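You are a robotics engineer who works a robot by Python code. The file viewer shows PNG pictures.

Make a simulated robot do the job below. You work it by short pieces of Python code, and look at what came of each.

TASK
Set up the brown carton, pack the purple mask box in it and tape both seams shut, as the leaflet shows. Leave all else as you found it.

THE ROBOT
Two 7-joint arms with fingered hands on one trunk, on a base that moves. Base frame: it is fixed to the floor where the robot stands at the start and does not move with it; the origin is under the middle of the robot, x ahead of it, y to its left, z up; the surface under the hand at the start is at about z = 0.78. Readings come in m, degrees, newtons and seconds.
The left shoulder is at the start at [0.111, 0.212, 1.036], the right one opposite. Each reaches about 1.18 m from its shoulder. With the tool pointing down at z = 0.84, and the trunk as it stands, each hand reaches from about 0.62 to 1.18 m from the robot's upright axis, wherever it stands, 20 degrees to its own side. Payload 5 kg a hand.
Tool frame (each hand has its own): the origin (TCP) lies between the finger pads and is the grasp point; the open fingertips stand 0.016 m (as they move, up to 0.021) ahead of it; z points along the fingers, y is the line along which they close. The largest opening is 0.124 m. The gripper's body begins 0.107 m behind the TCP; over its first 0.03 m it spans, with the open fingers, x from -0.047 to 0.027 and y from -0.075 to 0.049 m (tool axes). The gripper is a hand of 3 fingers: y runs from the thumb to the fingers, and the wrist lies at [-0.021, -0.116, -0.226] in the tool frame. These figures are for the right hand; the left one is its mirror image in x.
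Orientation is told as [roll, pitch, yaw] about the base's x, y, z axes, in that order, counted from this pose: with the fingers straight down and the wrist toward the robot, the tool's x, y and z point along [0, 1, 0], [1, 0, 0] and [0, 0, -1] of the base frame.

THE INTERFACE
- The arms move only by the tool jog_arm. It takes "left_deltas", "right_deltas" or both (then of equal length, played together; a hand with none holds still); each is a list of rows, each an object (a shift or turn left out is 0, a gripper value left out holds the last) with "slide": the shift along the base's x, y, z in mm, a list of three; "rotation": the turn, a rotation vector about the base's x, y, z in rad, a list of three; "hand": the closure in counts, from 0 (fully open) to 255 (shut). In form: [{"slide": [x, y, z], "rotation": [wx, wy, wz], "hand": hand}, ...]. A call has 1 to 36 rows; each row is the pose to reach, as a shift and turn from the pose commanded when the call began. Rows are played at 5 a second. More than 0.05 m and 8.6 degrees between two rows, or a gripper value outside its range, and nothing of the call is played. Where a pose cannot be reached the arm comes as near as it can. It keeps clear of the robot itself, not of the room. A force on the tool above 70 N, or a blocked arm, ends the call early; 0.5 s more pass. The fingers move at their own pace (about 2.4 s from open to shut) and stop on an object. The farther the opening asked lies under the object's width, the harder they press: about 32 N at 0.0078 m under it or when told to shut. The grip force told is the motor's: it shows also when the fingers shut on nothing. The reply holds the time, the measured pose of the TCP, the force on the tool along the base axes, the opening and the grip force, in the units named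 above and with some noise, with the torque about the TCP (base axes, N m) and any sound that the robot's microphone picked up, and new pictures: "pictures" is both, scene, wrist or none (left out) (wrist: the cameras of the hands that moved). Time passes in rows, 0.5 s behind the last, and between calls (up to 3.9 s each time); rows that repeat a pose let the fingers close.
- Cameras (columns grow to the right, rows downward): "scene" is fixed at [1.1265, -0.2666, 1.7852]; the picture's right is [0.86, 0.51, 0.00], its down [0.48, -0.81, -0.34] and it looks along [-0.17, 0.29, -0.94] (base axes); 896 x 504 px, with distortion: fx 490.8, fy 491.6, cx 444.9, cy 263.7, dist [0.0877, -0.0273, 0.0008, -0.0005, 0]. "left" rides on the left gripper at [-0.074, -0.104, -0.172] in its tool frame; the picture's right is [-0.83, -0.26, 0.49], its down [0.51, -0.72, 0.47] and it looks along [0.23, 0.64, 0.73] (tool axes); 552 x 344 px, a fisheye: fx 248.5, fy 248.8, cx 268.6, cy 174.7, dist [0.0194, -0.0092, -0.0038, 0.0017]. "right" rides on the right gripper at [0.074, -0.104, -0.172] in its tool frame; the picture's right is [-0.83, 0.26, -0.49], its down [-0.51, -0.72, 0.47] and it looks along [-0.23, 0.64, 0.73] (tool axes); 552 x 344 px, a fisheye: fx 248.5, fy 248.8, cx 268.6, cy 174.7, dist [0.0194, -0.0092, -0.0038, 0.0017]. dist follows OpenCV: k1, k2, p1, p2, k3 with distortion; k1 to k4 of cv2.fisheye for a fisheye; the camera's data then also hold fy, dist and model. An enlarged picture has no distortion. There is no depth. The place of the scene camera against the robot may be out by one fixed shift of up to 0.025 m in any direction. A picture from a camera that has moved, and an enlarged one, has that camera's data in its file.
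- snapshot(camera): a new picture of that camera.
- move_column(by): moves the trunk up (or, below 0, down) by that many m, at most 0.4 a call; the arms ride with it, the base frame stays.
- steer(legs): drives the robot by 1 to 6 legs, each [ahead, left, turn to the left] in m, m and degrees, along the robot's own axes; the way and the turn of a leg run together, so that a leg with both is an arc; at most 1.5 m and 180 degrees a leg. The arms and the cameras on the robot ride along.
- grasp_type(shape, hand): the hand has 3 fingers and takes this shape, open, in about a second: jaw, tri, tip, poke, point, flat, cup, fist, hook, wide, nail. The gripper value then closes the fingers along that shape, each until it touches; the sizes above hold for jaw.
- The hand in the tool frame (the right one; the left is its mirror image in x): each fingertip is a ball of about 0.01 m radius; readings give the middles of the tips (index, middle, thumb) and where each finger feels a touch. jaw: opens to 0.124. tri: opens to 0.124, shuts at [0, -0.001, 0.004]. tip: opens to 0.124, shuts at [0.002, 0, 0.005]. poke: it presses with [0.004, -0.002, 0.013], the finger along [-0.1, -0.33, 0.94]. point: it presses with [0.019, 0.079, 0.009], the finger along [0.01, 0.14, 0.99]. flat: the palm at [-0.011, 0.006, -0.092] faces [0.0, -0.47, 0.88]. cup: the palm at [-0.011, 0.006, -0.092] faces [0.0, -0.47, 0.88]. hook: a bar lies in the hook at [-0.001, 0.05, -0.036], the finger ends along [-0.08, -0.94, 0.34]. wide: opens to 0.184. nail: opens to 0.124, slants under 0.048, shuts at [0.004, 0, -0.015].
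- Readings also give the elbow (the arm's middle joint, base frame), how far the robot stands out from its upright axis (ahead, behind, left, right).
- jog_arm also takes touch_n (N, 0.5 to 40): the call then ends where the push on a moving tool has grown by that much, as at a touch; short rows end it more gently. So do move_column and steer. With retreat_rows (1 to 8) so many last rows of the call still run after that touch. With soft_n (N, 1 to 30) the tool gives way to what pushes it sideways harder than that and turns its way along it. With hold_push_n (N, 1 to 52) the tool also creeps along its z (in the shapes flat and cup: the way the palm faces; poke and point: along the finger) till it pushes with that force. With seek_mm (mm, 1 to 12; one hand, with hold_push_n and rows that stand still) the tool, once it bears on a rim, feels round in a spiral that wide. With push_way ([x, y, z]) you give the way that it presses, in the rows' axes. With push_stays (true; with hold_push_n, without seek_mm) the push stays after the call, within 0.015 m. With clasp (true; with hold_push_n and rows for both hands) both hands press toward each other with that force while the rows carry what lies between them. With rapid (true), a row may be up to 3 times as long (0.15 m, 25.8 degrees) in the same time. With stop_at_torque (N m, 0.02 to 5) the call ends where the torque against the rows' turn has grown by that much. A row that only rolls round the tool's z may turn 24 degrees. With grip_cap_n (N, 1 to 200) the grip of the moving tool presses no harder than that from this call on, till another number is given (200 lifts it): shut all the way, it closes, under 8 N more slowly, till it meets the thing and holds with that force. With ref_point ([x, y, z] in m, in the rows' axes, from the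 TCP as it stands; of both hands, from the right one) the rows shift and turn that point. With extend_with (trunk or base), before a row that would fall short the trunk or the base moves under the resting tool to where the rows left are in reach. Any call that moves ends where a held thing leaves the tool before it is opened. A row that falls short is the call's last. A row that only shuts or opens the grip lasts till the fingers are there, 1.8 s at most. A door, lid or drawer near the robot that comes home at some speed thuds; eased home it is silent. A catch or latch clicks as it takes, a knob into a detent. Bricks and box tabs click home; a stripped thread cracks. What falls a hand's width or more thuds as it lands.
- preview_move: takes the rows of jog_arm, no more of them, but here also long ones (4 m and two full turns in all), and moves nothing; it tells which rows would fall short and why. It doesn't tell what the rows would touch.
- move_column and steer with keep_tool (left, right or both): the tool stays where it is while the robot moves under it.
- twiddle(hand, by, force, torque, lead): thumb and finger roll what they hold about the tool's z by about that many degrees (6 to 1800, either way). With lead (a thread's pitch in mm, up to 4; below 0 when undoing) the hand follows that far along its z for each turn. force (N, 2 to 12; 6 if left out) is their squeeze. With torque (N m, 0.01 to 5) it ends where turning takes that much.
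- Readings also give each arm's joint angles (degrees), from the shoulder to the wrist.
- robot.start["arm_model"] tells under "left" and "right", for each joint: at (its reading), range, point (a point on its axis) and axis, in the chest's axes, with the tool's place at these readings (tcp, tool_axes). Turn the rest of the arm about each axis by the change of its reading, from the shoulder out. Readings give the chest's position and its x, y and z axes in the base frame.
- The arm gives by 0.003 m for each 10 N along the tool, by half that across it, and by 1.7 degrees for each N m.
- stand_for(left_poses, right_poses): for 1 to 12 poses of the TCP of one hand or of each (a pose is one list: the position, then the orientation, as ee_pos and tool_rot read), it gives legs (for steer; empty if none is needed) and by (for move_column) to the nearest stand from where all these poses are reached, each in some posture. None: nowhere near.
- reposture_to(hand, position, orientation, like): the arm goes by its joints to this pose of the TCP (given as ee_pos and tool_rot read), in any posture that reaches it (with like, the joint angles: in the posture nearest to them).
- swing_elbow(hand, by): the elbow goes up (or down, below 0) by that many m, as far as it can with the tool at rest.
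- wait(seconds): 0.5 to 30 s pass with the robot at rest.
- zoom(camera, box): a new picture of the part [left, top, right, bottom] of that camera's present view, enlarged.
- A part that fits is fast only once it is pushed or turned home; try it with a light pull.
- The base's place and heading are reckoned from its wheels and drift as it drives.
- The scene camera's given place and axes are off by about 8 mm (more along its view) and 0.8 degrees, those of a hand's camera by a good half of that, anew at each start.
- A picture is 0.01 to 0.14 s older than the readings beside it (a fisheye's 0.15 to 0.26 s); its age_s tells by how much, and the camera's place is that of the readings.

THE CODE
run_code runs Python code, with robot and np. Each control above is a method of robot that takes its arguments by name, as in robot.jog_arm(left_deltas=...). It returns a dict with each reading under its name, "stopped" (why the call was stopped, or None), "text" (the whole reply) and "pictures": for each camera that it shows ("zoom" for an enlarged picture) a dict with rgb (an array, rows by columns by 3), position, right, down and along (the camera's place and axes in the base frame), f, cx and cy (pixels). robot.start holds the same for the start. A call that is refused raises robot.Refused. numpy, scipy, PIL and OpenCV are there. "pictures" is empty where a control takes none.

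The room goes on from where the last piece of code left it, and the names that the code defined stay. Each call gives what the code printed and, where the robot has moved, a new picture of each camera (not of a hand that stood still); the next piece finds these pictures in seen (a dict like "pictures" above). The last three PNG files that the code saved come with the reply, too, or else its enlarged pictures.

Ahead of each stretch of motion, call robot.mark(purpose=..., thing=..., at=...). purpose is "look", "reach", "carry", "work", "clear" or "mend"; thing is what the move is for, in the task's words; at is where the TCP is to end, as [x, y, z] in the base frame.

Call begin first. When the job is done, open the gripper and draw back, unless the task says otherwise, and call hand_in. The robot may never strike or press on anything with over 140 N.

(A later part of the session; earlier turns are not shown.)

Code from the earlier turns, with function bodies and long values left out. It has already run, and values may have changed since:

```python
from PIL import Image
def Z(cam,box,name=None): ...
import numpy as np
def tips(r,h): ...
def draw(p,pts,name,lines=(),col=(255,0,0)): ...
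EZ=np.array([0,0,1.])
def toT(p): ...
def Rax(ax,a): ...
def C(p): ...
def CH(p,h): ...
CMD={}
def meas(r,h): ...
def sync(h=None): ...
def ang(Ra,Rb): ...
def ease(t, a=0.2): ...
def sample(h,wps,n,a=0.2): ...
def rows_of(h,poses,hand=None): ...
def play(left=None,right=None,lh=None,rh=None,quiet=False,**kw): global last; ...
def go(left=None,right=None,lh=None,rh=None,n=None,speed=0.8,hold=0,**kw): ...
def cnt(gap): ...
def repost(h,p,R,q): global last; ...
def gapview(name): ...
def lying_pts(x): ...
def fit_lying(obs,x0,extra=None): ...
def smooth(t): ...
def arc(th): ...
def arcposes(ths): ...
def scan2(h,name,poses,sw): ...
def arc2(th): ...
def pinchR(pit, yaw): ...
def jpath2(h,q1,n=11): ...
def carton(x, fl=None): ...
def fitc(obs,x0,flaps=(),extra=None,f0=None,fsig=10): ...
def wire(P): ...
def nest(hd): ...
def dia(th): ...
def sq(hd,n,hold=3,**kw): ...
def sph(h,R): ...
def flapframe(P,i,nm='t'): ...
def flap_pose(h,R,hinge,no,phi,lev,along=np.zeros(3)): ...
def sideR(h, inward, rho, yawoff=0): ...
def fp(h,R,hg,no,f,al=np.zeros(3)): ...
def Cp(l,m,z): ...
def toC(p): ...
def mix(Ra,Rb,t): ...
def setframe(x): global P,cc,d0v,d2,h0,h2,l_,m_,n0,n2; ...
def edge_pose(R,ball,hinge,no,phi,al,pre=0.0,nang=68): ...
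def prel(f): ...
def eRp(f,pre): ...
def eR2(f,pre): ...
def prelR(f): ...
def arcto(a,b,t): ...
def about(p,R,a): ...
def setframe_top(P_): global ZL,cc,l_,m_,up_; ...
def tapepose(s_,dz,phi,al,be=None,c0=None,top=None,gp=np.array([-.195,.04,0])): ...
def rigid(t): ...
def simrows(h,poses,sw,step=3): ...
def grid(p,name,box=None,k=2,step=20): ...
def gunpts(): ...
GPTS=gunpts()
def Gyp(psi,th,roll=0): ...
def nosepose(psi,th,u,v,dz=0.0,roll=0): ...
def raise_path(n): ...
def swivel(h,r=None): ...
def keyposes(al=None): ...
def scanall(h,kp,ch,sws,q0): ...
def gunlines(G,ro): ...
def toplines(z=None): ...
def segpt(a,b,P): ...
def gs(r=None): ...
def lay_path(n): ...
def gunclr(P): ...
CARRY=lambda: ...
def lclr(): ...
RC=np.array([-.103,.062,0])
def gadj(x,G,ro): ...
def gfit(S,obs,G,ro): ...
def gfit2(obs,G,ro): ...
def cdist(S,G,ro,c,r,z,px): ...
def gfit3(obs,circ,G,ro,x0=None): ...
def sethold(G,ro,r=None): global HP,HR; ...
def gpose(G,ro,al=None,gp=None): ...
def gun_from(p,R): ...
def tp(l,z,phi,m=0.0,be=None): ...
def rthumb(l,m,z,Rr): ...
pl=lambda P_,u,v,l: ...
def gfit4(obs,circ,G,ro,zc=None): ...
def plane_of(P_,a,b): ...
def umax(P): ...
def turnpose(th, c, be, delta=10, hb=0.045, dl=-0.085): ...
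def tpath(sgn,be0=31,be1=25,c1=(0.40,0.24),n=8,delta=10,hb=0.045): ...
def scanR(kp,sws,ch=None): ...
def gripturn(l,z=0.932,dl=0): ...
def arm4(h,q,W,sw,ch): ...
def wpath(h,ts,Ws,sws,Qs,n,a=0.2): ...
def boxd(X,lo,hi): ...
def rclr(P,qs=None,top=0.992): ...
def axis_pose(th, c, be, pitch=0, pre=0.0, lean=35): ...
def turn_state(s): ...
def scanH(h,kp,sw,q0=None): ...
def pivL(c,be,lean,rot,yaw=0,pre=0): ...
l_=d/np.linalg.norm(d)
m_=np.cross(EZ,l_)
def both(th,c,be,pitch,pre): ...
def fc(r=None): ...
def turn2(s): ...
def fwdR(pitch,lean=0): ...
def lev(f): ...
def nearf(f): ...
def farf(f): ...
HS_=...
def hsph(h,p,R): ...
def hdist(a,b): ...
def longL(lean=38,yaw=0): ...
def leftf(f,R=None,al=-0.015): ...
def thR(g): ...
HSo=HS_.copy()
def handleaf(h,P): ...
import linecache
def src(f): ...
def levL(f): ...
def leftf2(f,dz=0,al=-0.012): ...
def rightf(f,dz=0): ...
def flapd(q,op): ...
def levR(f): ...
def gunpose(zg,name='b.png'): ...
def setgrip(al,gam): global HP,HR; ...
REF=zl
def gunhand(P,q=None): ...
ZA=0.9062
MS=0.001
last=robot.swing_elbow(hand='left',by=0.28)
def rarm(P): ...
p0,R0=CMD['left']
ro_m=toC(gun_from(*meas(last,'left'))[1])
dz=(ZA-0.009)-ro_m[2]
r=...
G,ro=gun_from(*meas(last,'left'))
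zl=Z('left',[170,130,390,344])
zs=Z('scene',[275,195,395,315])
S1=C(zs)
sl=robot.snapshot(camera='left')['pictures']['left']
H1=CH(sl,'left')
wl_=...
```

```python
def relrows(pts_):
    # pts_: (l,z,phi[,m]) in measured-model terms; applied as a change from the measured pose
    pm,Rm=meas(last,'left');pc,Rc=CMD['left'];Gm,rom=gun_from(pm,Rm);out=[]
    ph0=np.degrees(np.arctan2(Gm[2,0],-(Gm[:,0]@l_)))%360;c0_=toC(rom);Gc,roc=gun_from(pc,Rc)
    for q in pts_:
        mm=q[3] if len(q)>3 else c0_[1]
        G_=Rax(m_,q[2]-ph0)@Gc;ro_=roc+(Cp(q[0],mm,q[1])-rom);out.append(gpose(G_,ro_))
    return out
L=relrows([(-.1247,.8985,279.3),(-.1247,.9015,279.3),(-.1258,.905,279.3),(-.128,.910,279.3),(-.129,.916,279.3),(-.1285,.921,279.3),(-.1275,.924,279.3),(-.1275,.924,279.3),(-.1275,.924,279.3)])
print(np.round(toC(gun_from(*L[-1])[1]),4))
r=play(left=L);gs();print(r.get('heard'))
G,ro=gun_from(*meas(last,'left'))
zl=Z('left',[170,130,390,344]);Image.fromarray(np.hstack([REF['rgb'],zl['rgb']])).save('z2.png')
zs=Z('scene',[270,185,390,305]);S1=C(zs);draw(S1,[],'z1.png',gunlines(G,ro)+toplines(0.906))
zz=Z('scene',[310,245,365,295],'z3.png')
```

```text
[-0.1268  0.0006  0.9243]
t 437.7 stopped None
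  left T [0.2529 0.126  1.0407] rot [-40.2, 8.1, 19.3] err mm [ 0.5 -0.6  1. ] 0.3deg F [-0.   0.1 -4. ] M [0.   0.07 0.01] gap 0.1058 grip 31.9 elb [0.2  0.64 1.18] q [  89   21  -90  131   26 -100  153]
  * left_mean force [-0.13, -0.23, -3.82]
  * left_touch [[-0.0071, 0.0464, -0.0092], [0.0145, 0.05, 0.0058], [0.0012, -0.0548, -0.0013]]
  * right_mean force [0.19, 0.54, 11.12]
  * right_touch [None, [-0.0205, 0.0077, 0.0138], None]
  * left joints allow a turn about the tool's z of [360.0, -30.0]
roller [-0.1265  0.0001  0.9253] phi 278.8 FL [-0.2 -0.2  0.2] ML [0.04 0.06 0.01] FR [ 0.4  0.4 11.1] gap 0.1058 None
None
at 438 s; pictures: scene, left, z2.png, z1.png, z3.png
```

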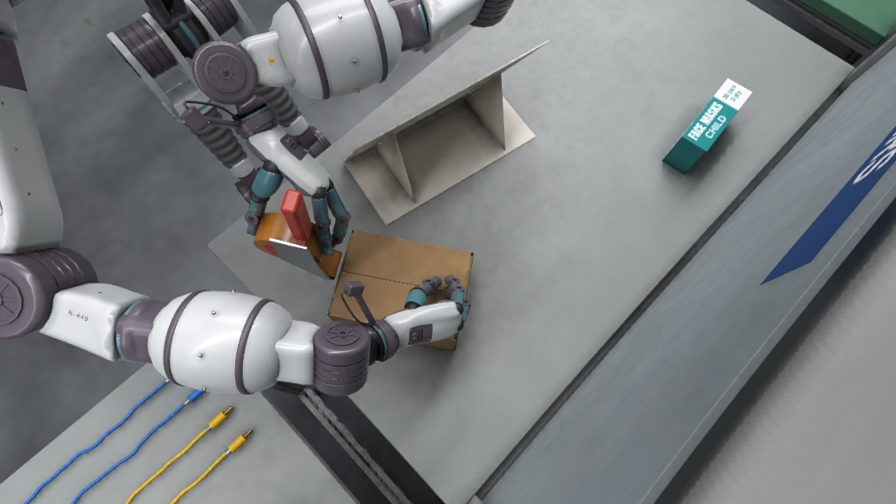

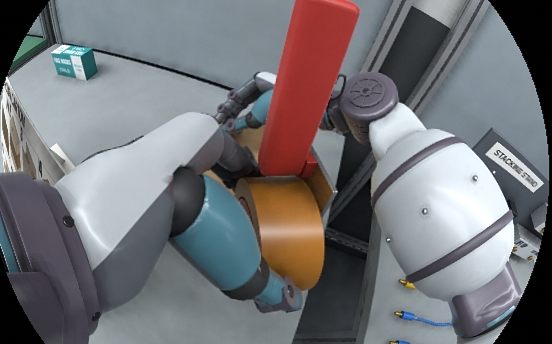

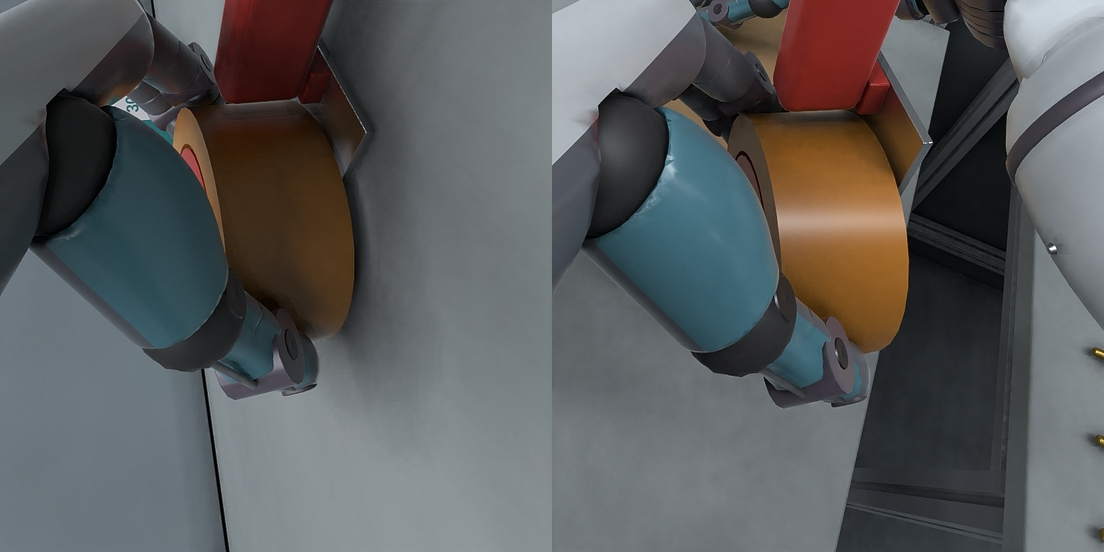

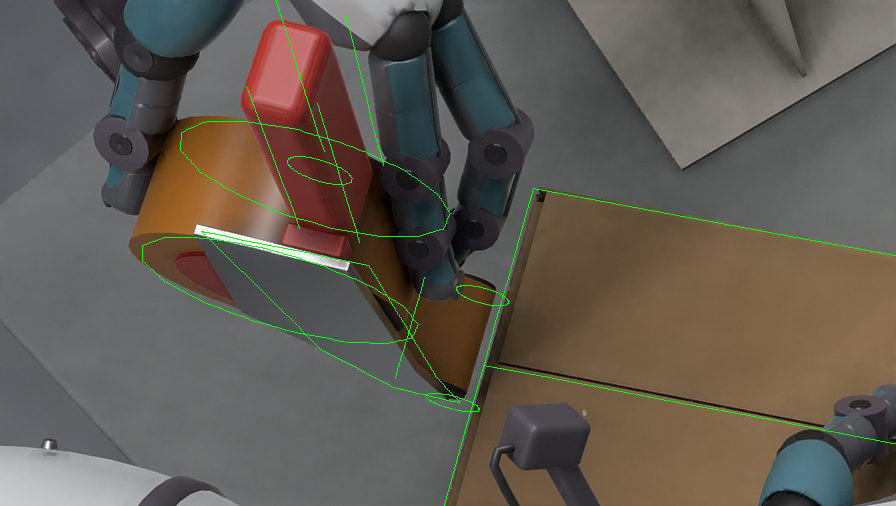

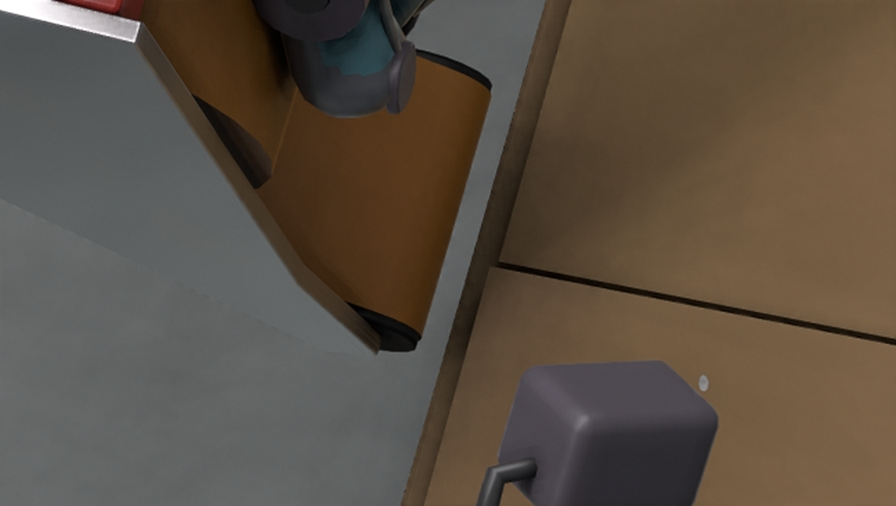

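```python
Sz=C(zz)
f,(G2,r2)=gfit4([(S1,'py',(197,231),.0015),(S1,'my',(348,269),.0015),(Sz,'my',(135,42),.0015)],
 [(S1,RC,.0535,-.024,[(129,245),(140,236),(150,264),(190,287)],.001),(S1,RC,.0535,.024,[(175,121),(200,116),(240,119)],.001),
  (Sz,(0,0),.012,-.025,[(419,340),(400,350),(385,322)],.0005),(Sz,(0,0),.012,.025,[(491,86),(460,60),(425,51)],.0005)],G,ro)
print(np.round(f.x,4),np.round(f.fun,1),toC(r2),toC(ro));print(np.round(np.array([l_,m_,EZ])@G2,3))
draw(Sz,[],'z3.png',gunlines(G2,r2));draw(S1,[],'z1.png',gunlines(G2,r2))
```

```text
[ 1.1684 -0.0013  0.0047  1.3936 -2.3536  0.0015] [-2.5 -0.3  1.3  0.8  1.4  0.5  0.2 -0.7 -0.8 -0.3  0.2 -0.3 -0.6 -0.1  1.3 -0.5 -1.   1.7  1.  -0.1  1.2  0.3 -0.3  0.3] [-0.1332  0.0044  0.9265] [-0.1265  0.0001  0.9253]
[[-0.173 -0.984  0.027]
 [ 0.042  0.02   0.999]
 [-0.984  0.174  0.038]]
at 438 s; pictures: z3.png, z1.png
```

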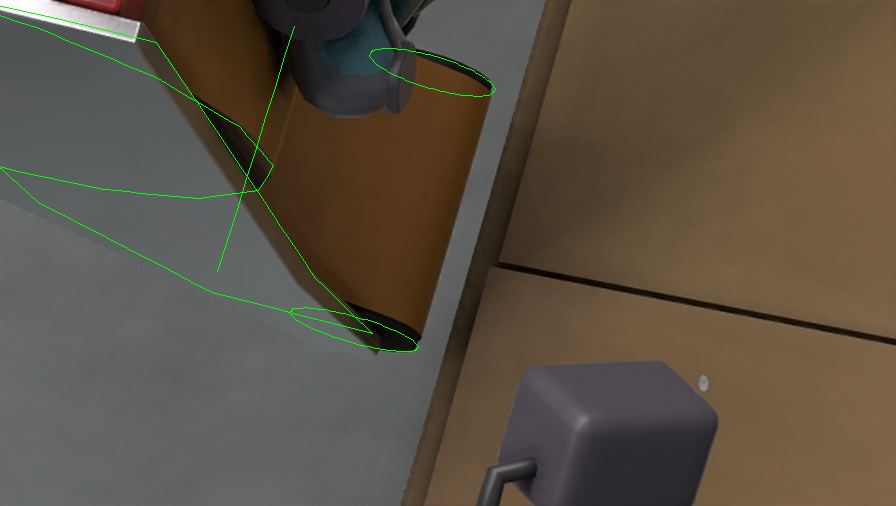

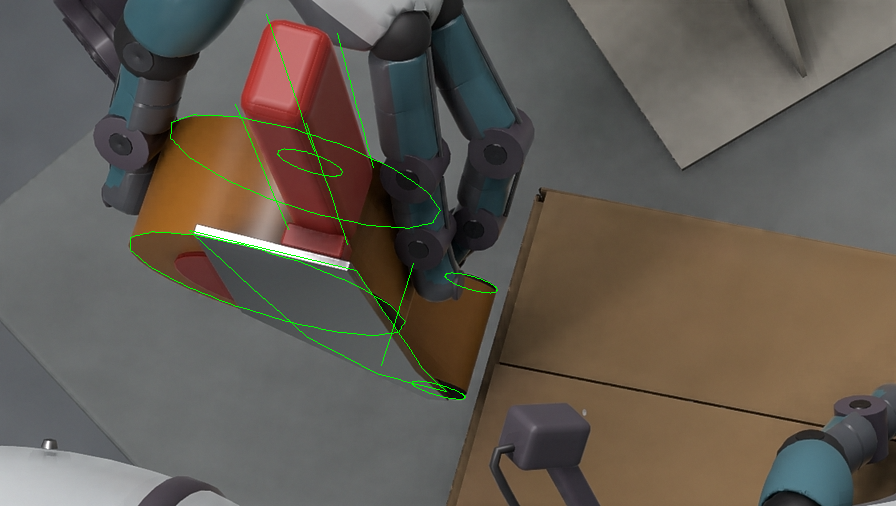

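```python
sethold(G2,Cp(-0.1335,0.0046,0.9258))
robot.mark(purpose='mend',thing='tape on top seam, near end wall (press the leg on again)',at=[float(x) for x in tp(-.131,ZA-.057,274,m=MS)[0]])
last=robot.swing_elbow(hand='left',by=0.14);sync('left');print(swivel('left'),lclr(),last['left_joint angles'])
zw=ZA-0.056
W=[tp(-0.140,0.905,277,m=0.003),tp(-0.141,0.865,274,m=MS),tp(-0.138,zw,274,m=MS)]
P=sample('left',W,7)+[tp(l,zw,274,m=MS) for l in(-.135,-.132,-.130,-.1295,-.1295,-.1295)]
pv=robot.preview_move(left_deltas=rows_of('left',P))['text'];print(pv,rarm(P).min())
if 'every row' in pv:
    r=play(left=P);gs();print(r.get('heard'),swivel('left'),lclr())
```

```text
7.167838153758536 (np.float64(0.20947609737501202), np.float64(0.2674588549230358), np.float64(0.1706904961498262)) [107.6, 18.9, -105.5, 130.9, 34.0, -90.8, 168.5]
every row is in reach
left fingertips at the last pose, as now bent (base frame): [[0.817, -0.123, 0.959], [0.807, -0.107, 0.944], [0.699, -0.158, 0.96]] 0.145
t 442.3 stopped None
  left T [0.2447 0.1216 0.959 ] rot [-42.6, 2.6, 20.3] err mm [-1.8  0.2 -1.3] 0.5deg F [-1.6 -1.5 -4.1] M [-0.17  0.32 -0.04] gap 0.1046 grip 31.5 elb [0.17 0.63 1.11] q [  81   20  -96  128    8 -100  152]
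  * left_mean force [-3.06, -1.06, -4.02]
  * left_touch [[-0.0072, 0.0467, -0.0095], [0.0163, 0.0494, 0.0059], [-0.001, -0.056, -0.0005]]
  * right_mean force [-0.4, 0.1, 10.44]
  * right_touch [None, [-0.0205, 0.0086, 0.0151], None]
  * left joints allow a turn about the tool's z of [220.0, -40.0]
roller [-0.1318  0.0018  0.8484] phi 274.5 FL [-3.2 -0.  -0. ] ML [ 0.03  0.36 -0.04] FR [-0.3  0.2 10.4] gap 0.1046 None
None -15.93910782436593 (np.float64(0.11376208902968563), np.float64(0.11376208902968563), np.float64(0.1634785647895265))
at 442 s; pictures: scene, left
```

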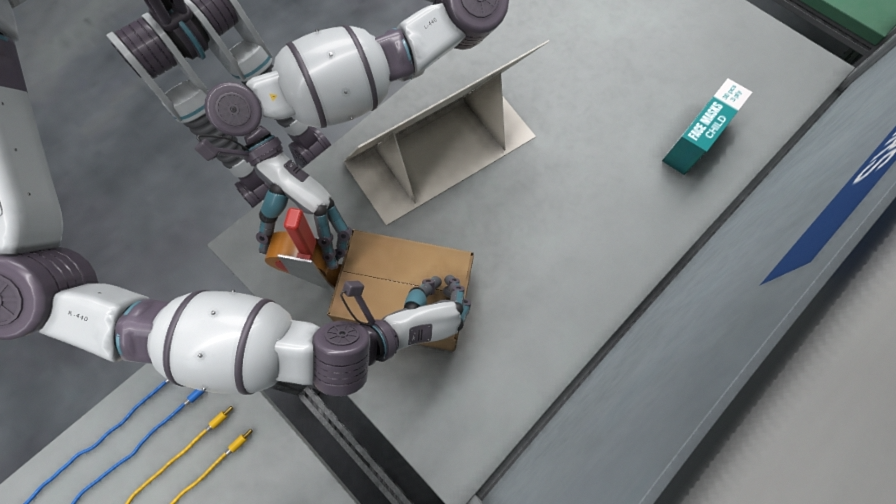

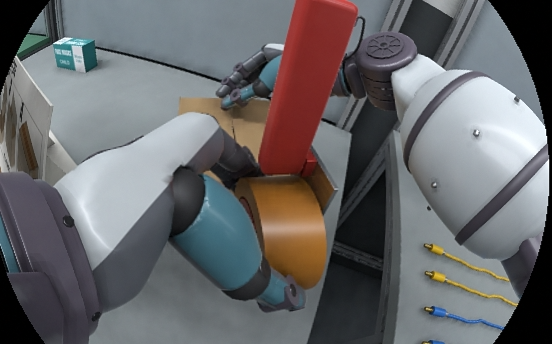

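```python
robot.mark(purpose='work',thing='tape on top seam, near end wall',at=[float(x) for x in tp(-.131,ZA-.007,274,m=MS)[0]])
p0,R0=CMD['left'];ro_m=toC(gun_from(*meas(last,'left'))[1]);dz=(ZA-0.008)-ro_m[2]
L=[(p0+l_*0.0012,R0),(p0+l_*0.0022,R0),(p0+l_*0.0022,R0)]+[(p0+l_*0.0022+EZ*dz*s,R0) for s in ease(np.arange(1,9)/8,0.2)]
r=play(left=L+[L[-1]]*2,hold_push_n=4.6,push_way=[float(x) for x in l_]);gs();print(r.get('heard'),swivel('left'),lclr())
G,ro=gun_from(*meas(last,'left'))
zs=Z('scene',[270,185,390,305]);S1=C(zs);draw(S1,[],'z1.png',gunlines(G,ro)+toplines(0.906))
```

```text
t 445.4 stopped None
  left T [0.2462 0.1209 1.0098] rot [-42.6, 3.1, 20.3] err mm [0. 0. 0.] 1.0deg F [-4.4 -2.6 -3.4] M [-0.27  0.5  -0.08] gap 0.105 grip 32.8 elb [0.18 0.62 1.12] q [  82   20  -91  130   12 -104  150]
  * left_mean force [-4.43, -1.43, -4.21]
  * left_touch [[-0.0075, 0.0458, -0.0083], [0.0156, 0.0497, 0.0059], [0.0004, -0.0559, -0.0007]]
  * right_mean force [1.35, -0.61, 10.5]
  * right_touch [None, [-0.0212, 0.0089, 0.0146], None]
  * left joints allow a turn about the tool's z of [360.0, -30.0]
  * heard rip, rip
roller [-0.132   0.0005  0.8988] phi 275.0 FL [-4.7  0.1 -0.2] ML [ 0.05  0.57 -0.08] FR [ 1.1 -1.  10.5] gap 0.105 None
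rip, rip -17.52400218792423 (np.float64(0.1153129860250146), np.float64(0.1153129860250146), np.float64(0.16841127056267727))
at 445 s; pictures: scene, left, z1.png
```

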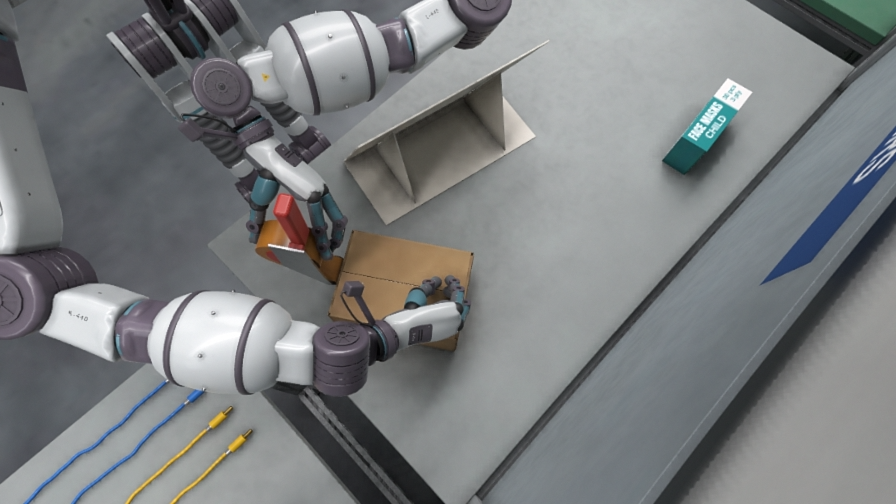

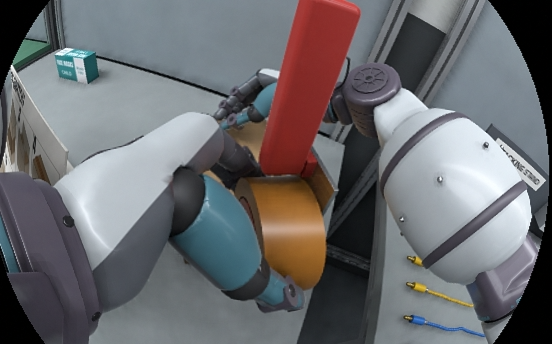

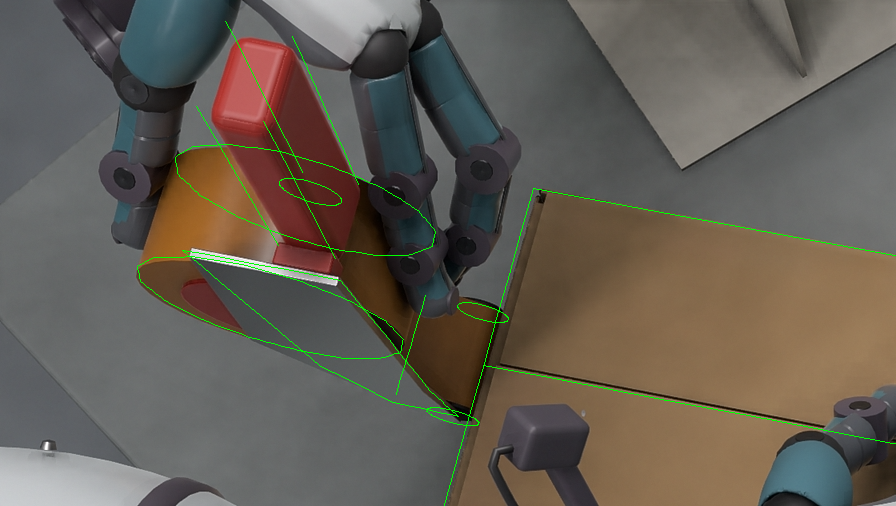

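```python
KP=[('c',tp(-.133,ZA+.012,280)),('c2',tp(-.12,ZA+.02,290)),('t0',tp(-.11,ZA+.011,298)),('t',tp(-.05,ZA+.011,300)),('t1',tp(.018,ZA+.011,300))]
for sw in(-18,-25):print(sw);scanH('left',KP,sw)
Pt=[tp(l,ZA+.011,300,m=MS) for l in np.linspace(-.11,.03,8)]
print(gunhand(Pt))
HSg=HS_.copy();HSg[:,:3]=HSo[:,:3];HSg[[0,3],1]=.06;HSg[5,1]=-.062
def hd2(a,b):
    A=a[0]+(HSg[:,:3]*[-1,1,1])@a[1].T;B=hsph('right',*b);return (np.linalg.norm(A[:,None]-B[None],axis=2)-HS_[:,3][:,None]-HS_[:,3][None]).min()
print([round(hd2(q,CMD['right']),3) for q in Pt],toC(hsph('right',*meas(last,'right'))[-1]))
```

```text
-18
   c     [  83   21  -86  131   20 -101  150] elb [0.18 0.64 1.13] wr [0.08 0.21 1.2 ] cam [0.15 0.13 1.22] clr 0.12 0.17
   c2    [ 84  27 -81 129  31 -92 149] elb [0.17 0.68 1.15] wr [0.14 0.24 1.23] cam [0.21 0.17 1.25] clr 0.15 0.15
   t0    [ 83  31 -78 126  39 -84 148] elb [0.16 0.71 1.15] wr [0.18 0.27 1.23] cam [0.26 0.2  1.24] clr 0.16 0.14
   t     [ 83  34 -74 120  44 -78 140] elb [0.14 0.74 1.15] wr [0.24 0.31 1.23] cam [0.32 0.24 1.24] clr 0.16 0.15
   t1    [ 82  37 -71 114  48 -74 132] elb [0.13 0.76 1.16] wr [0.3  0.35 1.23] cam [0.37 0.27 1.24] clr 0.16 0.18
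-25
   c     [  77   21  -81  131   16 -103  143] elb [0.16 0.63 1.09] wr [0.08 0.21 1.2 ] cam [0.15 0.13 1.22] clr 0.12 0.17
   c2    [ 77  25 -74 129  28 -96 144] elb [0.15 0.67 1.1 ] wr [0.14 0.24 1.23] cam [0.21 0.17 1.25] clr 0.13 0.15
   t0    [ 77  29 -71 126  37 -88 143] elb [0.14 0.7  1.11] wr [0.18 0.27 1.23] cam [0.26 0.2  1.24] clr 0.14 0.14
   t     [ 76  33 -67 120  42 -83 136] elb [0.13 0.73 1.11] wr [0.24 0.31 1.23] cam [0.32 0.24 1.24] clr 0.14 0.15
   t1    [ 76  35 -63 114  45 -78 128] elb [0.12 0.74 1.12] wr [0.3  0.35 1.23] cam [0.37 0.27 1.24] clr 0.14 0.18
[ 0.025  0.024  0.028  0.02   0.021  0.009  0.002 -0.001]
[np.float64(0.07), np.float64(0.054), np.float64(0.04), np.float64(0.029), np.float64(0.024), np.float64(0.026), np.float64(0.032), np.float64(0.022)] [-0.0261 -0.071   1.1011]
at 445 s; pictures: none, as the robot has not moved
```

```python
B=hsph('right',*meas(last,'right'))
for l in(-.03,-.01,.0,.01,.018):
    G_,ro_=gun_from(*tp(l,ZA+.011,300,m=MS));X=ro_+GPTS@G_.T;D=np.linalg.norm(X[:,None]-B[None],axis=2)-HS_[:,3][None];i,j=np.unravel_index(D.argmin(),D.shape)
    print(l,round(D.min(),4),GPTS[i],np.round(toC(X[i]),3),j,np.round(toC(B[j]),3),HS_[j,3])
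print(np.round([toC(b) for b in B],3))
```

```text
-0.03 0.0217 [-0.09    0.0078 -0.025 ] [ 0.008 -0.024  0.999] 7 [ 0.033 -0.036  0.968] 0.02
-0.01 0.0103 [-0.077   0.0132 -0.025 ] [ 0.017 -0.024  0.991] 7 [ 0.033 -0.036  0.968] 0.02
0.0 0.0064 [-0.077   0.0132 -0.025 ] [ 0.027 -0.024  0.991] 7 [ 0.033 -0.036  0.968] 0.02
0.01 0.0029 [-0.0658  0.0218 -0.025 ] [ 0.024 -0.024  0.985] 7 [ 0.033 -0.036  0.968] 0.02
0.018 0.0011 [-0.0658  0.0218 -0.025 ] [ 0.032 -0.024  0.985] 7 [ 0.033 -0.036  0.968] 0.02
[[ 0.09   0.014  0.934]
 [ 0.108  0.007  0.941]
 [ 0.122 -0.009  0.96 ]
 [ 0.09  -0.003  0.916]
 [ 0.122 -0.032  0.94 ]
 [ 0.067  0.007  0.928]
 [ 0.049 -0.009  0.943]
 [ 0.033 -0.036  0.968]
 [ 0.109 -0.047  0.993]
 [ 0.109 -0.066  0.972]
 [ 0.079 -0.082  1.   ]
 [ 0.039 -0.105  1.018]
 [ 0.003 -0.134  1.038]
 [-0.038 -0.175  1.068]
 [-0.026 -0.071  1.101]]
at 445 s; pictures: none, as the robot has not moved
```

```python
robot.mark(purpose='work',thing='tape on top seam',at=[float(x) for x in tp(-.02,ZA+.012,300,m=MS)[0]])
L=relrows([(-.132,.902,275.3),(-.1345,.906,276.5),(-.1365,.911,278.5),(-.135,.9165,281.5),(-.130,.921,285.5),(-.123,.9225,290),(-.117,.9215,294),(-.1135,.919,297.5),(-.1125,.9165,299.5),(-.1125,.915,300),(-.1125,.915,300),(-.1125,.915,300)])
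print(max(ang(a[1],b[1]) for a,b in zip(L,L[1:])))
r=play(left=L);gs();print(r.get('heard'),swivel('left'),lclr())
G,ro=gun_from(*meas(last,'left'))
zs=Z('scene',[290,195,410,315]);S1=C(zs);draw(S1,[],'z1.png',gunlines(G,ro)+toplines(0.906))
zz=Z('scene',[315,245,375,300],'z3.png')
```

```text
4.5
t 448.0 stopped None
  left T [0.3082 0.1603 1.0422] rot [-42.2, 26.7, 20.6] err mm [2.8 0.5 5.1] 0.6deg F [-0.   0.5  7.6] M [-0.02 -0.05  0.03] gap 0.105 grip 32.2 elb [0.15 0.71 1.13] q [ 80  30 -73 126  38 -86 145]
  * left_mean force [0.68, 0.51, 7.48]
  * left_touch [[-0.0071, 0.047, -0.0093], [0.0155, 0.0496, 0.0066], [-0.0012, -0.0554, 0.0002]]
  * right_mean force [1.9, -0.78, 9.71]
  * right_touch [None, [-0.021, 0.008, 0.0149], None]
  * left joints allow a turn about the tool's z of [360.0, -50.0]
  * heard rip
roller [-0.1071 -0.001   0.9209] phi 298.6 FL [ 0.8  0.3 11.5] ML [-0.04 -0.03  0.03] FR [ 1.5 -1.4  9.7] gap 0.105 None
rip -21.693912014654064 (np.float64(0.15172911509048514), np.float64(0.1604491656713605), np.float64(0.13889675377379737))
at 448 s; pictures: scene, left, z1.png, z3.png
```

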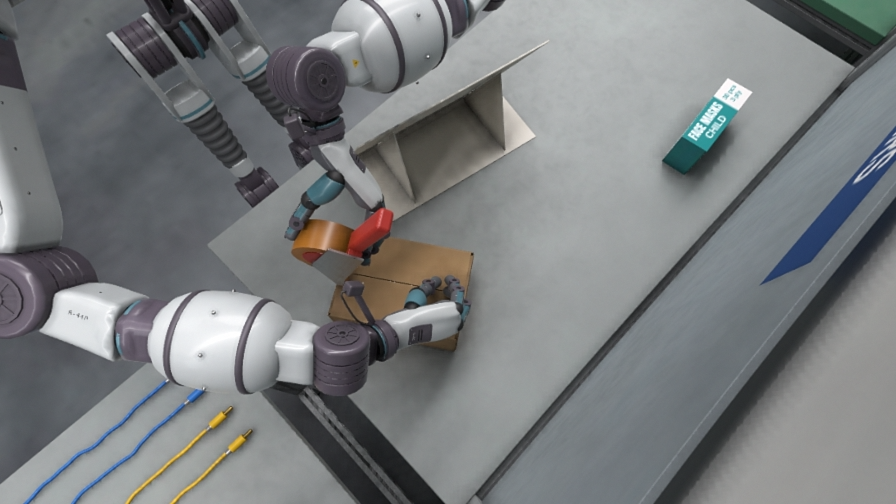

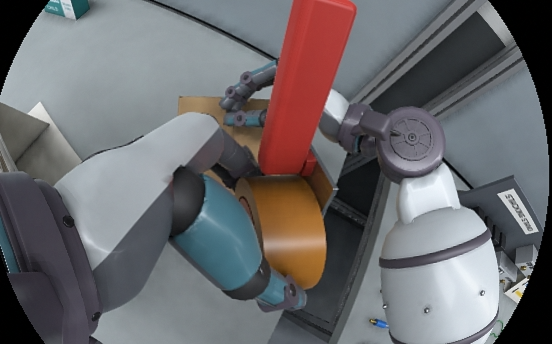

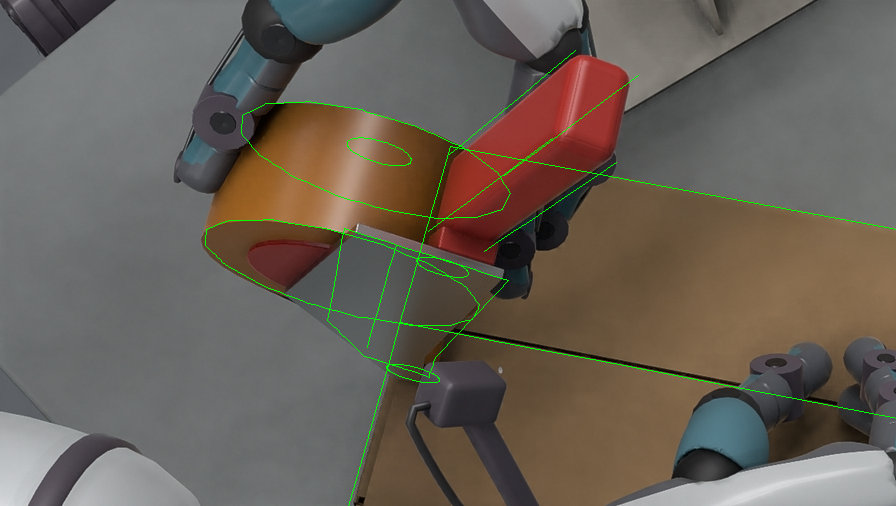

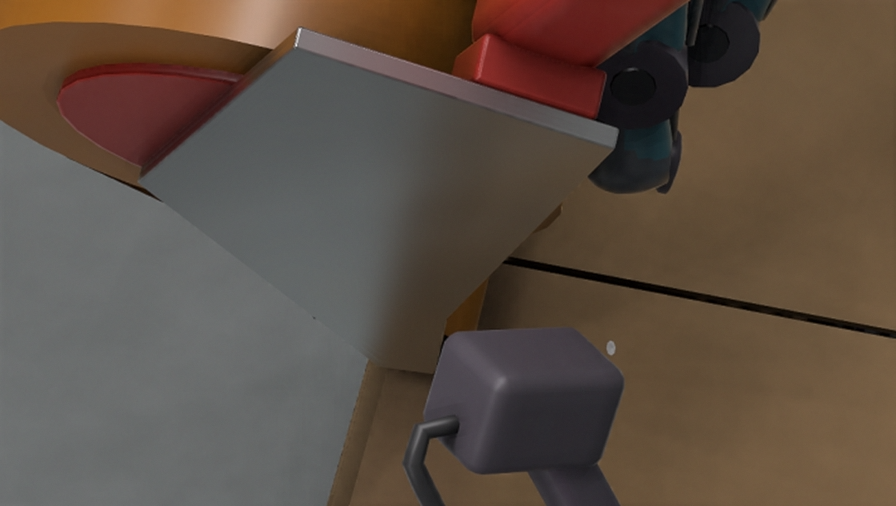

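```python
CMD['left']=meas(last,'left');z_=toC(gun_from(*CMD['left'])[1])[2]
n=10;L=relrows([(-.1071+0.085*s,z_+0.0015*min(1,(i+1)/2),298.6+1.4*s,-.001+0.0015*s) for i,s in enumerate(ease(np.arange(1,n+1)/n,0.25))])
r=play(left=L+[L[-1]]*2,hold_push_n=2.0,push_way=[0,0,-1]);gs();print(r.get('heard'),swivel('left'),lclr())
G,ro=gun_from(*meas(last,'left'))
zs=Z('scene',[310,195,480,335],'z1.png');S1=C(zs);draw(S1,[],'z2.png',gunlines(G,ro)+toplines(0.906))
zr=Z('right',[150,180,370,344],'z3.png')
```

```text
t 450.6 stopped None
  left T [0.3801 0.2109 1.0419] rot [-42.0, 28.5, 20.7] err mm [0. 0. 0.] 0.4deg F [-0.4  0.9  1.8] M [-0.01  0.06 -0.02] gap 0.1051 grip 31.6 elb [0.13 0.74 1.14] q [ 79  35 -69 118  45 -79 135]
  * left_mean force [-0.25, -0.15, 0.51]
  * left_touch [[-0.0075, 0.0472, -0.0087], [0.015, 0.0498, 0.0062], [0.0, -0.0552, 0.0008]]
  * right_mean force [1.4, -0.31, 9.72]
  * right_touch [None, [-0.0207, 0.0066, 0.015], None]
  * left joints allow a turn about the tool's z of [360.0, -60.0]
  * heard rip, rip
roller [-0.023   0.0021  0.9207] phi 300.4 FL [-0.3 -0.1  4.5] ML [ 0.02  0.06 -0.02] FR [ 1.2 -0.7  9.7] gap 0.1051 None
rip, rip -21.25159357854422 (np.float64(0.15037234525533158), np.float64(0.18489600469667503), np.float64(0.15534316411377008))
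at 451 s; pictures: scene, left, z1.png, z2.png, z3.png
```

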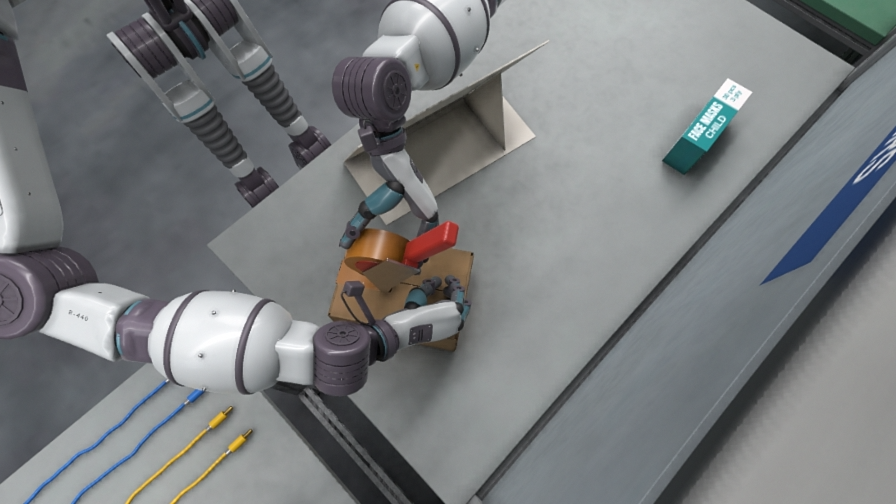

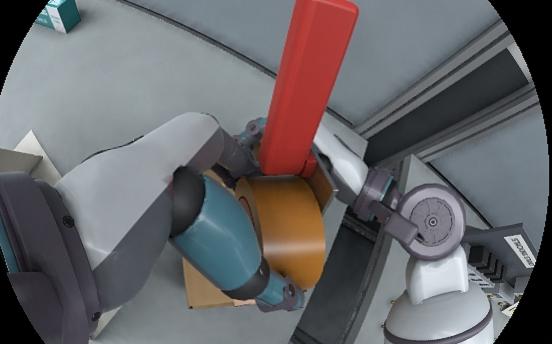

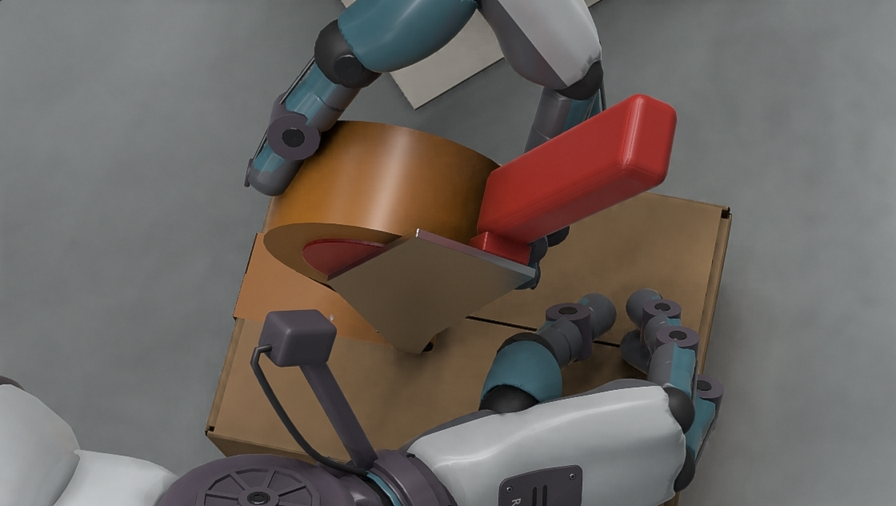

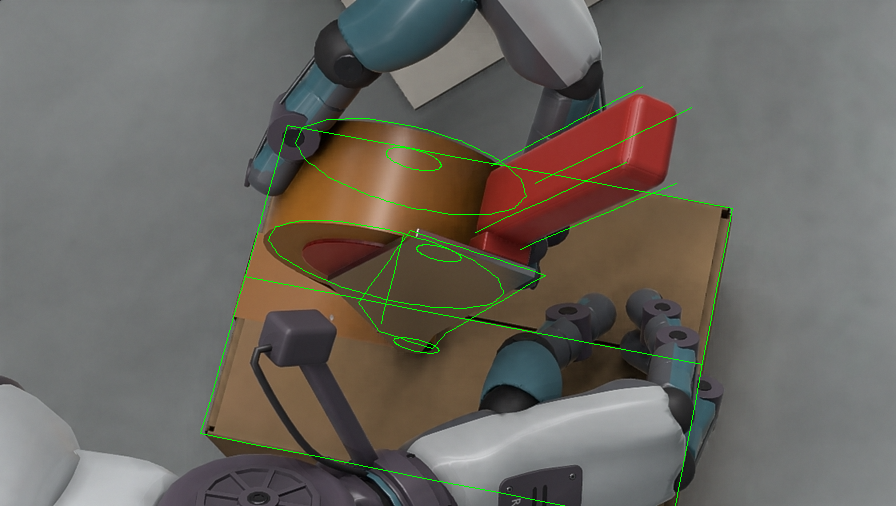

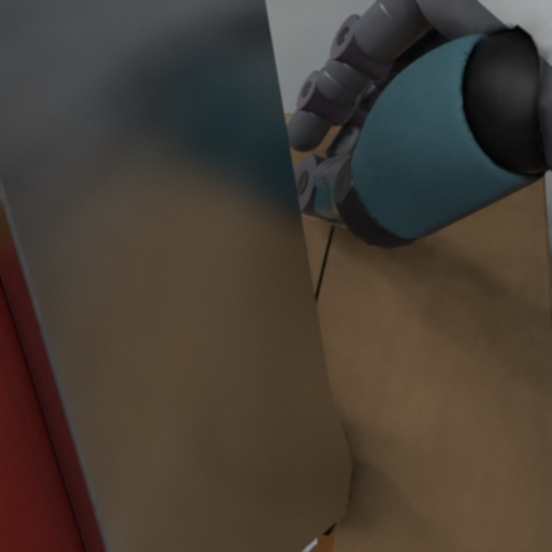

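```python
zz=Z('scene',[325,245,410,310],'z1.png')
zl=Z('left',[170,255,320,344],'z2.png')
p,R=meas(last,'right');tl=np.array(last['right_fingertips'])
Rn=Rax(m_,-22)@sideR('right',m_,42);print([np.round(np.array([l_,m_,EZ])@o,4) for o in tl@Rn.T],np.round([toC(t) for t in tips(last,'right')],4))
Rc=CMD['right'][1]
WR=[rthumb(0.070,-0.004,0.943,Rax(m_,-1)@Rc),rthumb(0.06,-0.068,0.945,mix(Rc,Rn,.5)),rthumb(-0.02,-0.088,0.938,Rn),rthumb(-0.070,-0.070,0.930,Rn),rthumb(-0.075,-0.065,0.9155,Rn)]
PR=sample('right',WR,14);G,ro=gun_from(*meas(last,'left'));GX=ro+GPTS@G.T
for q in PR:
    B=hsph('right',*q);print(np.round(toC(B[5]),3),'low %.3f'%min(B[:,2]-HS_[:,3]),'gun %.3f'%(np.linalg.norm(GX[:,None]-B[None],axis=2)-HS_[:,3][None]).min(),'hd %.3f'%hd2(meas(last,'left'),q),'cam',np.round(toC(B[-1]),2),'wr',np.round(toT(B[-2]),2))
print(robot.preview_move(right_deltas=rows_of('right',PR))['text']);simrows('right',PR,-30,step=4)
```

```text
[array([0.0089, 0.0104, 0.0063]), array([ 0.0161, -0.0081, -0.0086]), array([-0.0106,  0.0025, -0.0074])] [[ 0.09    0.0149  0.9341]
 [ 0.0913 -0.0021  0.916 ]
 [ 0.0669  0.0075  0.9278]]
[0.066 0.006 0.931] low 0.908 gun 0.018 hd 0.026 cam [-0.03 -0.07  1.1 ] wr [0.46 0.05 1.07]
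[ 0.07  -0.     0.941] low 0.918 gun 0.016 hd 0.023 cam [-0.02 -0.08  1.11] wr [0.47 0.05 1.08]
[ 0.07  -0.015  0.945] low 0.923 gun 0.024 hd 0.033 cam [-0.03 -0.09  1.11] wr [0.47 0.03 1.08]
[ 0.067 -0.038  0.946] low 0.926 gun 0.042 hd 0.054 cam [-0.04 -0.11  1.11] wr [0.47 0.01 1.08]
[ 0.063 -0.061  0.946] low 0.927 gun 0.061 hd 0.070 cam [-0.06 -0.13  1.1 ] wr [ 0.47 -0.02  1.07]
[ 0.055 -0.076  0.945] low 0.928 gun 0.070 hd 0.079 cam [-0.07 -0.14  1.1 ] wr [ 0.47 -0.04  1.07]
[ 0.037 -0.086  0.944] low 0.928 gun 0.068 hd 0.080 cam [-0.1  -0.15  1.09] wr [ 0.45 -0.06  1.06]
[ 0.011 -0.091  0.942] low 0.927 gun 0.059 hd 0.080 cam [-0.13 -0.16  1.08] wr [ 0.43 -0.08  1.06]
[-0.013 -0.09   0.94 ] low 0.926 gun 0.053 hd 0.080 cam [-0.16 -0.15  1.07] wr [ 0.4  -0.09  1.05]
[-0.033 -0.084  0.938] low 0.925 gun 0.043 hd 0.079 cam [-0.19 -0.15  1.07] wr [ 0.38 -0.1   1.04]
[-0.056 -0.076  0.935] low 0.922 gun 0.032 hd 0.082 cam [-0.21 -0.14  1.07] wr [ 0.36 -0.1   1.04]
[-0.07  -0.07   0.931] low 0.918 gun 0.027 hd 0.086 cam [-0.22 -0.13  1.06] wr [ 0.34 -0.11  1.04]
[-0.074 -0.067  0.921] low 0.908 gun 0.027 hd 0.090 cam [-0.23 -0.13  1.05] wr [ 0.34 -0.11  1.03]
[-0.075 -0.065  0.916] low 0.904 gun 0.027 hd 0.091 cam [-0.23 -0.13  1.05] wr [ 0.34 -0.1   1.02]
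every row is in reach
right fingertips at the last pose, as now bent (base frame): [[0.896, -0.152, 0.926], [0.907, -0.167, 0.911], [0.879, -0.166, 0.912]]
0 [ 66  33 -52  80 100 -56   3] tcp [0.46 0.26 0.93] wrist [0.46 0.05 1.07] elb [ 0.08 -0.17  1.06] clr 0.36 0.29
4 [ 66  36 -49  77 107 -54 -11] tcp [0.5  0.21 0.95] wrist [ 0.47 -0.02  1.07] elb [ 0.07 -0.19  1.07] clr 0.41 0.33
8 [ 53  43 -39  86 114 -50 -26] tcp [0.45 0.14 0.95] wrist [ 0.4  -0.09  1.05] elb [-0.01 -0.24  1.04] clr 0.45 0.32
12 [ 42  46 -31  94 112 -49 -26] tcp [0.38 0.12 0.93] wrist [ 0.34 -0.1   1.03] elb [-0.08 -0.26  1.02] clr 0.44 0.29
13 [ 42  46 -31  94 112 -48 -27] tcp [0.38 0.13 0.92] wrist [ 0.34 -0.1   1.02] elb [-0.08 -0.26  1.02] clr 0.44 0.29
at 451 s; pictures: scene, z1.png, z2.png
```

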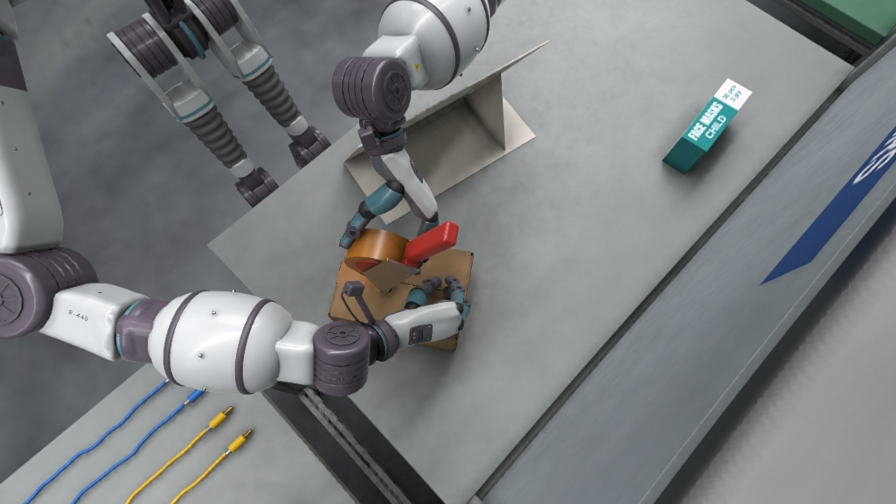

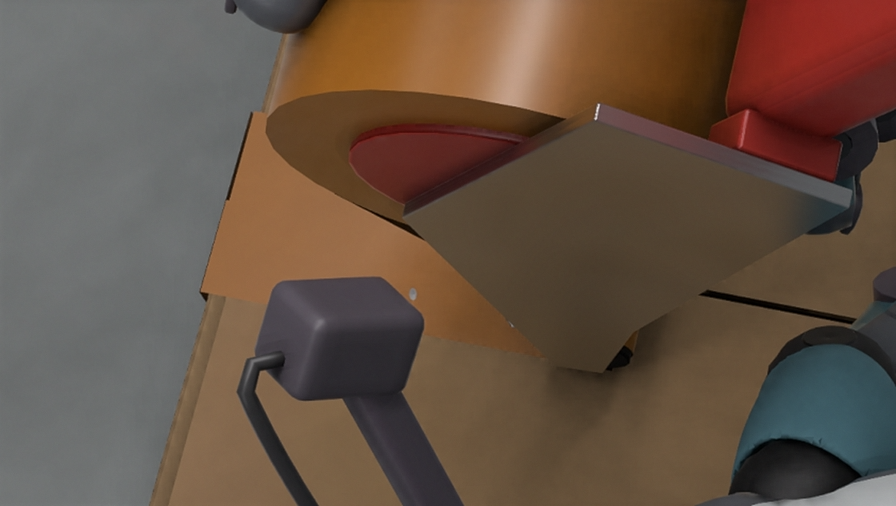

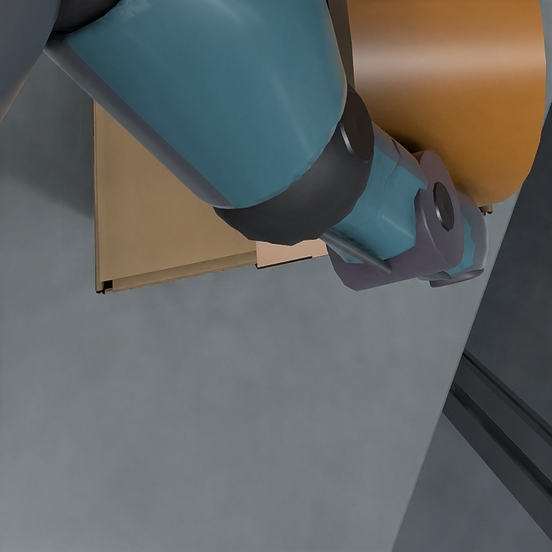

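```python
WR[-1]=rthumb(-0.075,-0.065,0.917,Rn)
robot.mark(purpose='reach',thing='brown carton (steady it beside the seam)',at=[float(x) for x in WR[-1][0]])
last=robot.swing_elbow(hand='left',by=0.23);gs();print(swivel('left'),lclr());sync('left')
r=go(right=WR,n=14,hold=2);gs();print([np.round(toC(t),4) for t in tips(last,'right')],r.get('heard'))
zs=Z('scene',[300,195,490,345],'z1.png')
za=Z('right',[120,170,330,344],'z2.png');Ha=CH(za,'right');draw(Ha,[],'z3.png',wl_+toplines(.908))
```

```text
roller [-0.0224  0.0023  0.9208] phi 300.2 FL [-0.2  0.2  6.1] ML [-0.04  0.04 -0.01] FR [ 0.8 -0.7  9.9] gap 0.105 None
15.187216035874824 (np.float64(0.19488922614987755), np.float64(0.3464171831590104), np.float64(0.15633436009154))
t 456.6 stopped None
  right T [0.3853 0.1236 0.9259] rot [41.8, -22.2, 18.9] err mm [ 2.8 -1.9  1.5] 0.3deg F [ 1.7 -1.5 11.1] M [ 0.03 -0.16 -0.01] gap 0.0042 grip 0.0 elb [-0.07 -0.29  1.07] q [ 49  52 -44  94 122 -41 -32]
  * left_mean force [0.15, 0.3, 3.51]
  * left_touch [[-0.0068, 0.0468, -0.0091], [0.0139, 0.0495, 0.0046], [0.0002, -0.0546, 0.0001]]
  * right_mean force [1.06, -1.98, 8.74]
  * right_touch [None, [-0.0213, 0.0082, 0.0161], [-0.0084, -0.0139, 0.015]]
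  * right joints allow a turn about the tool's z of [190.0, -150.0]
roller [-0.0226  0.0021  0.9207] phi 300.3 FL [0.2 0.2 7.5] ML [-0.04  0.01  0.04] FR [ 0.4 -2.2  8.7] gap 0.105 None
[array([-0.0542, -0.0602,  0.9322]), array([-0.0463, -0.0783,  0.9174]), array([-0.0736, -0.0688,  0.9203])] None
at 457 s; pictures: scene, right, z1.png, z2.png, z3.png
```

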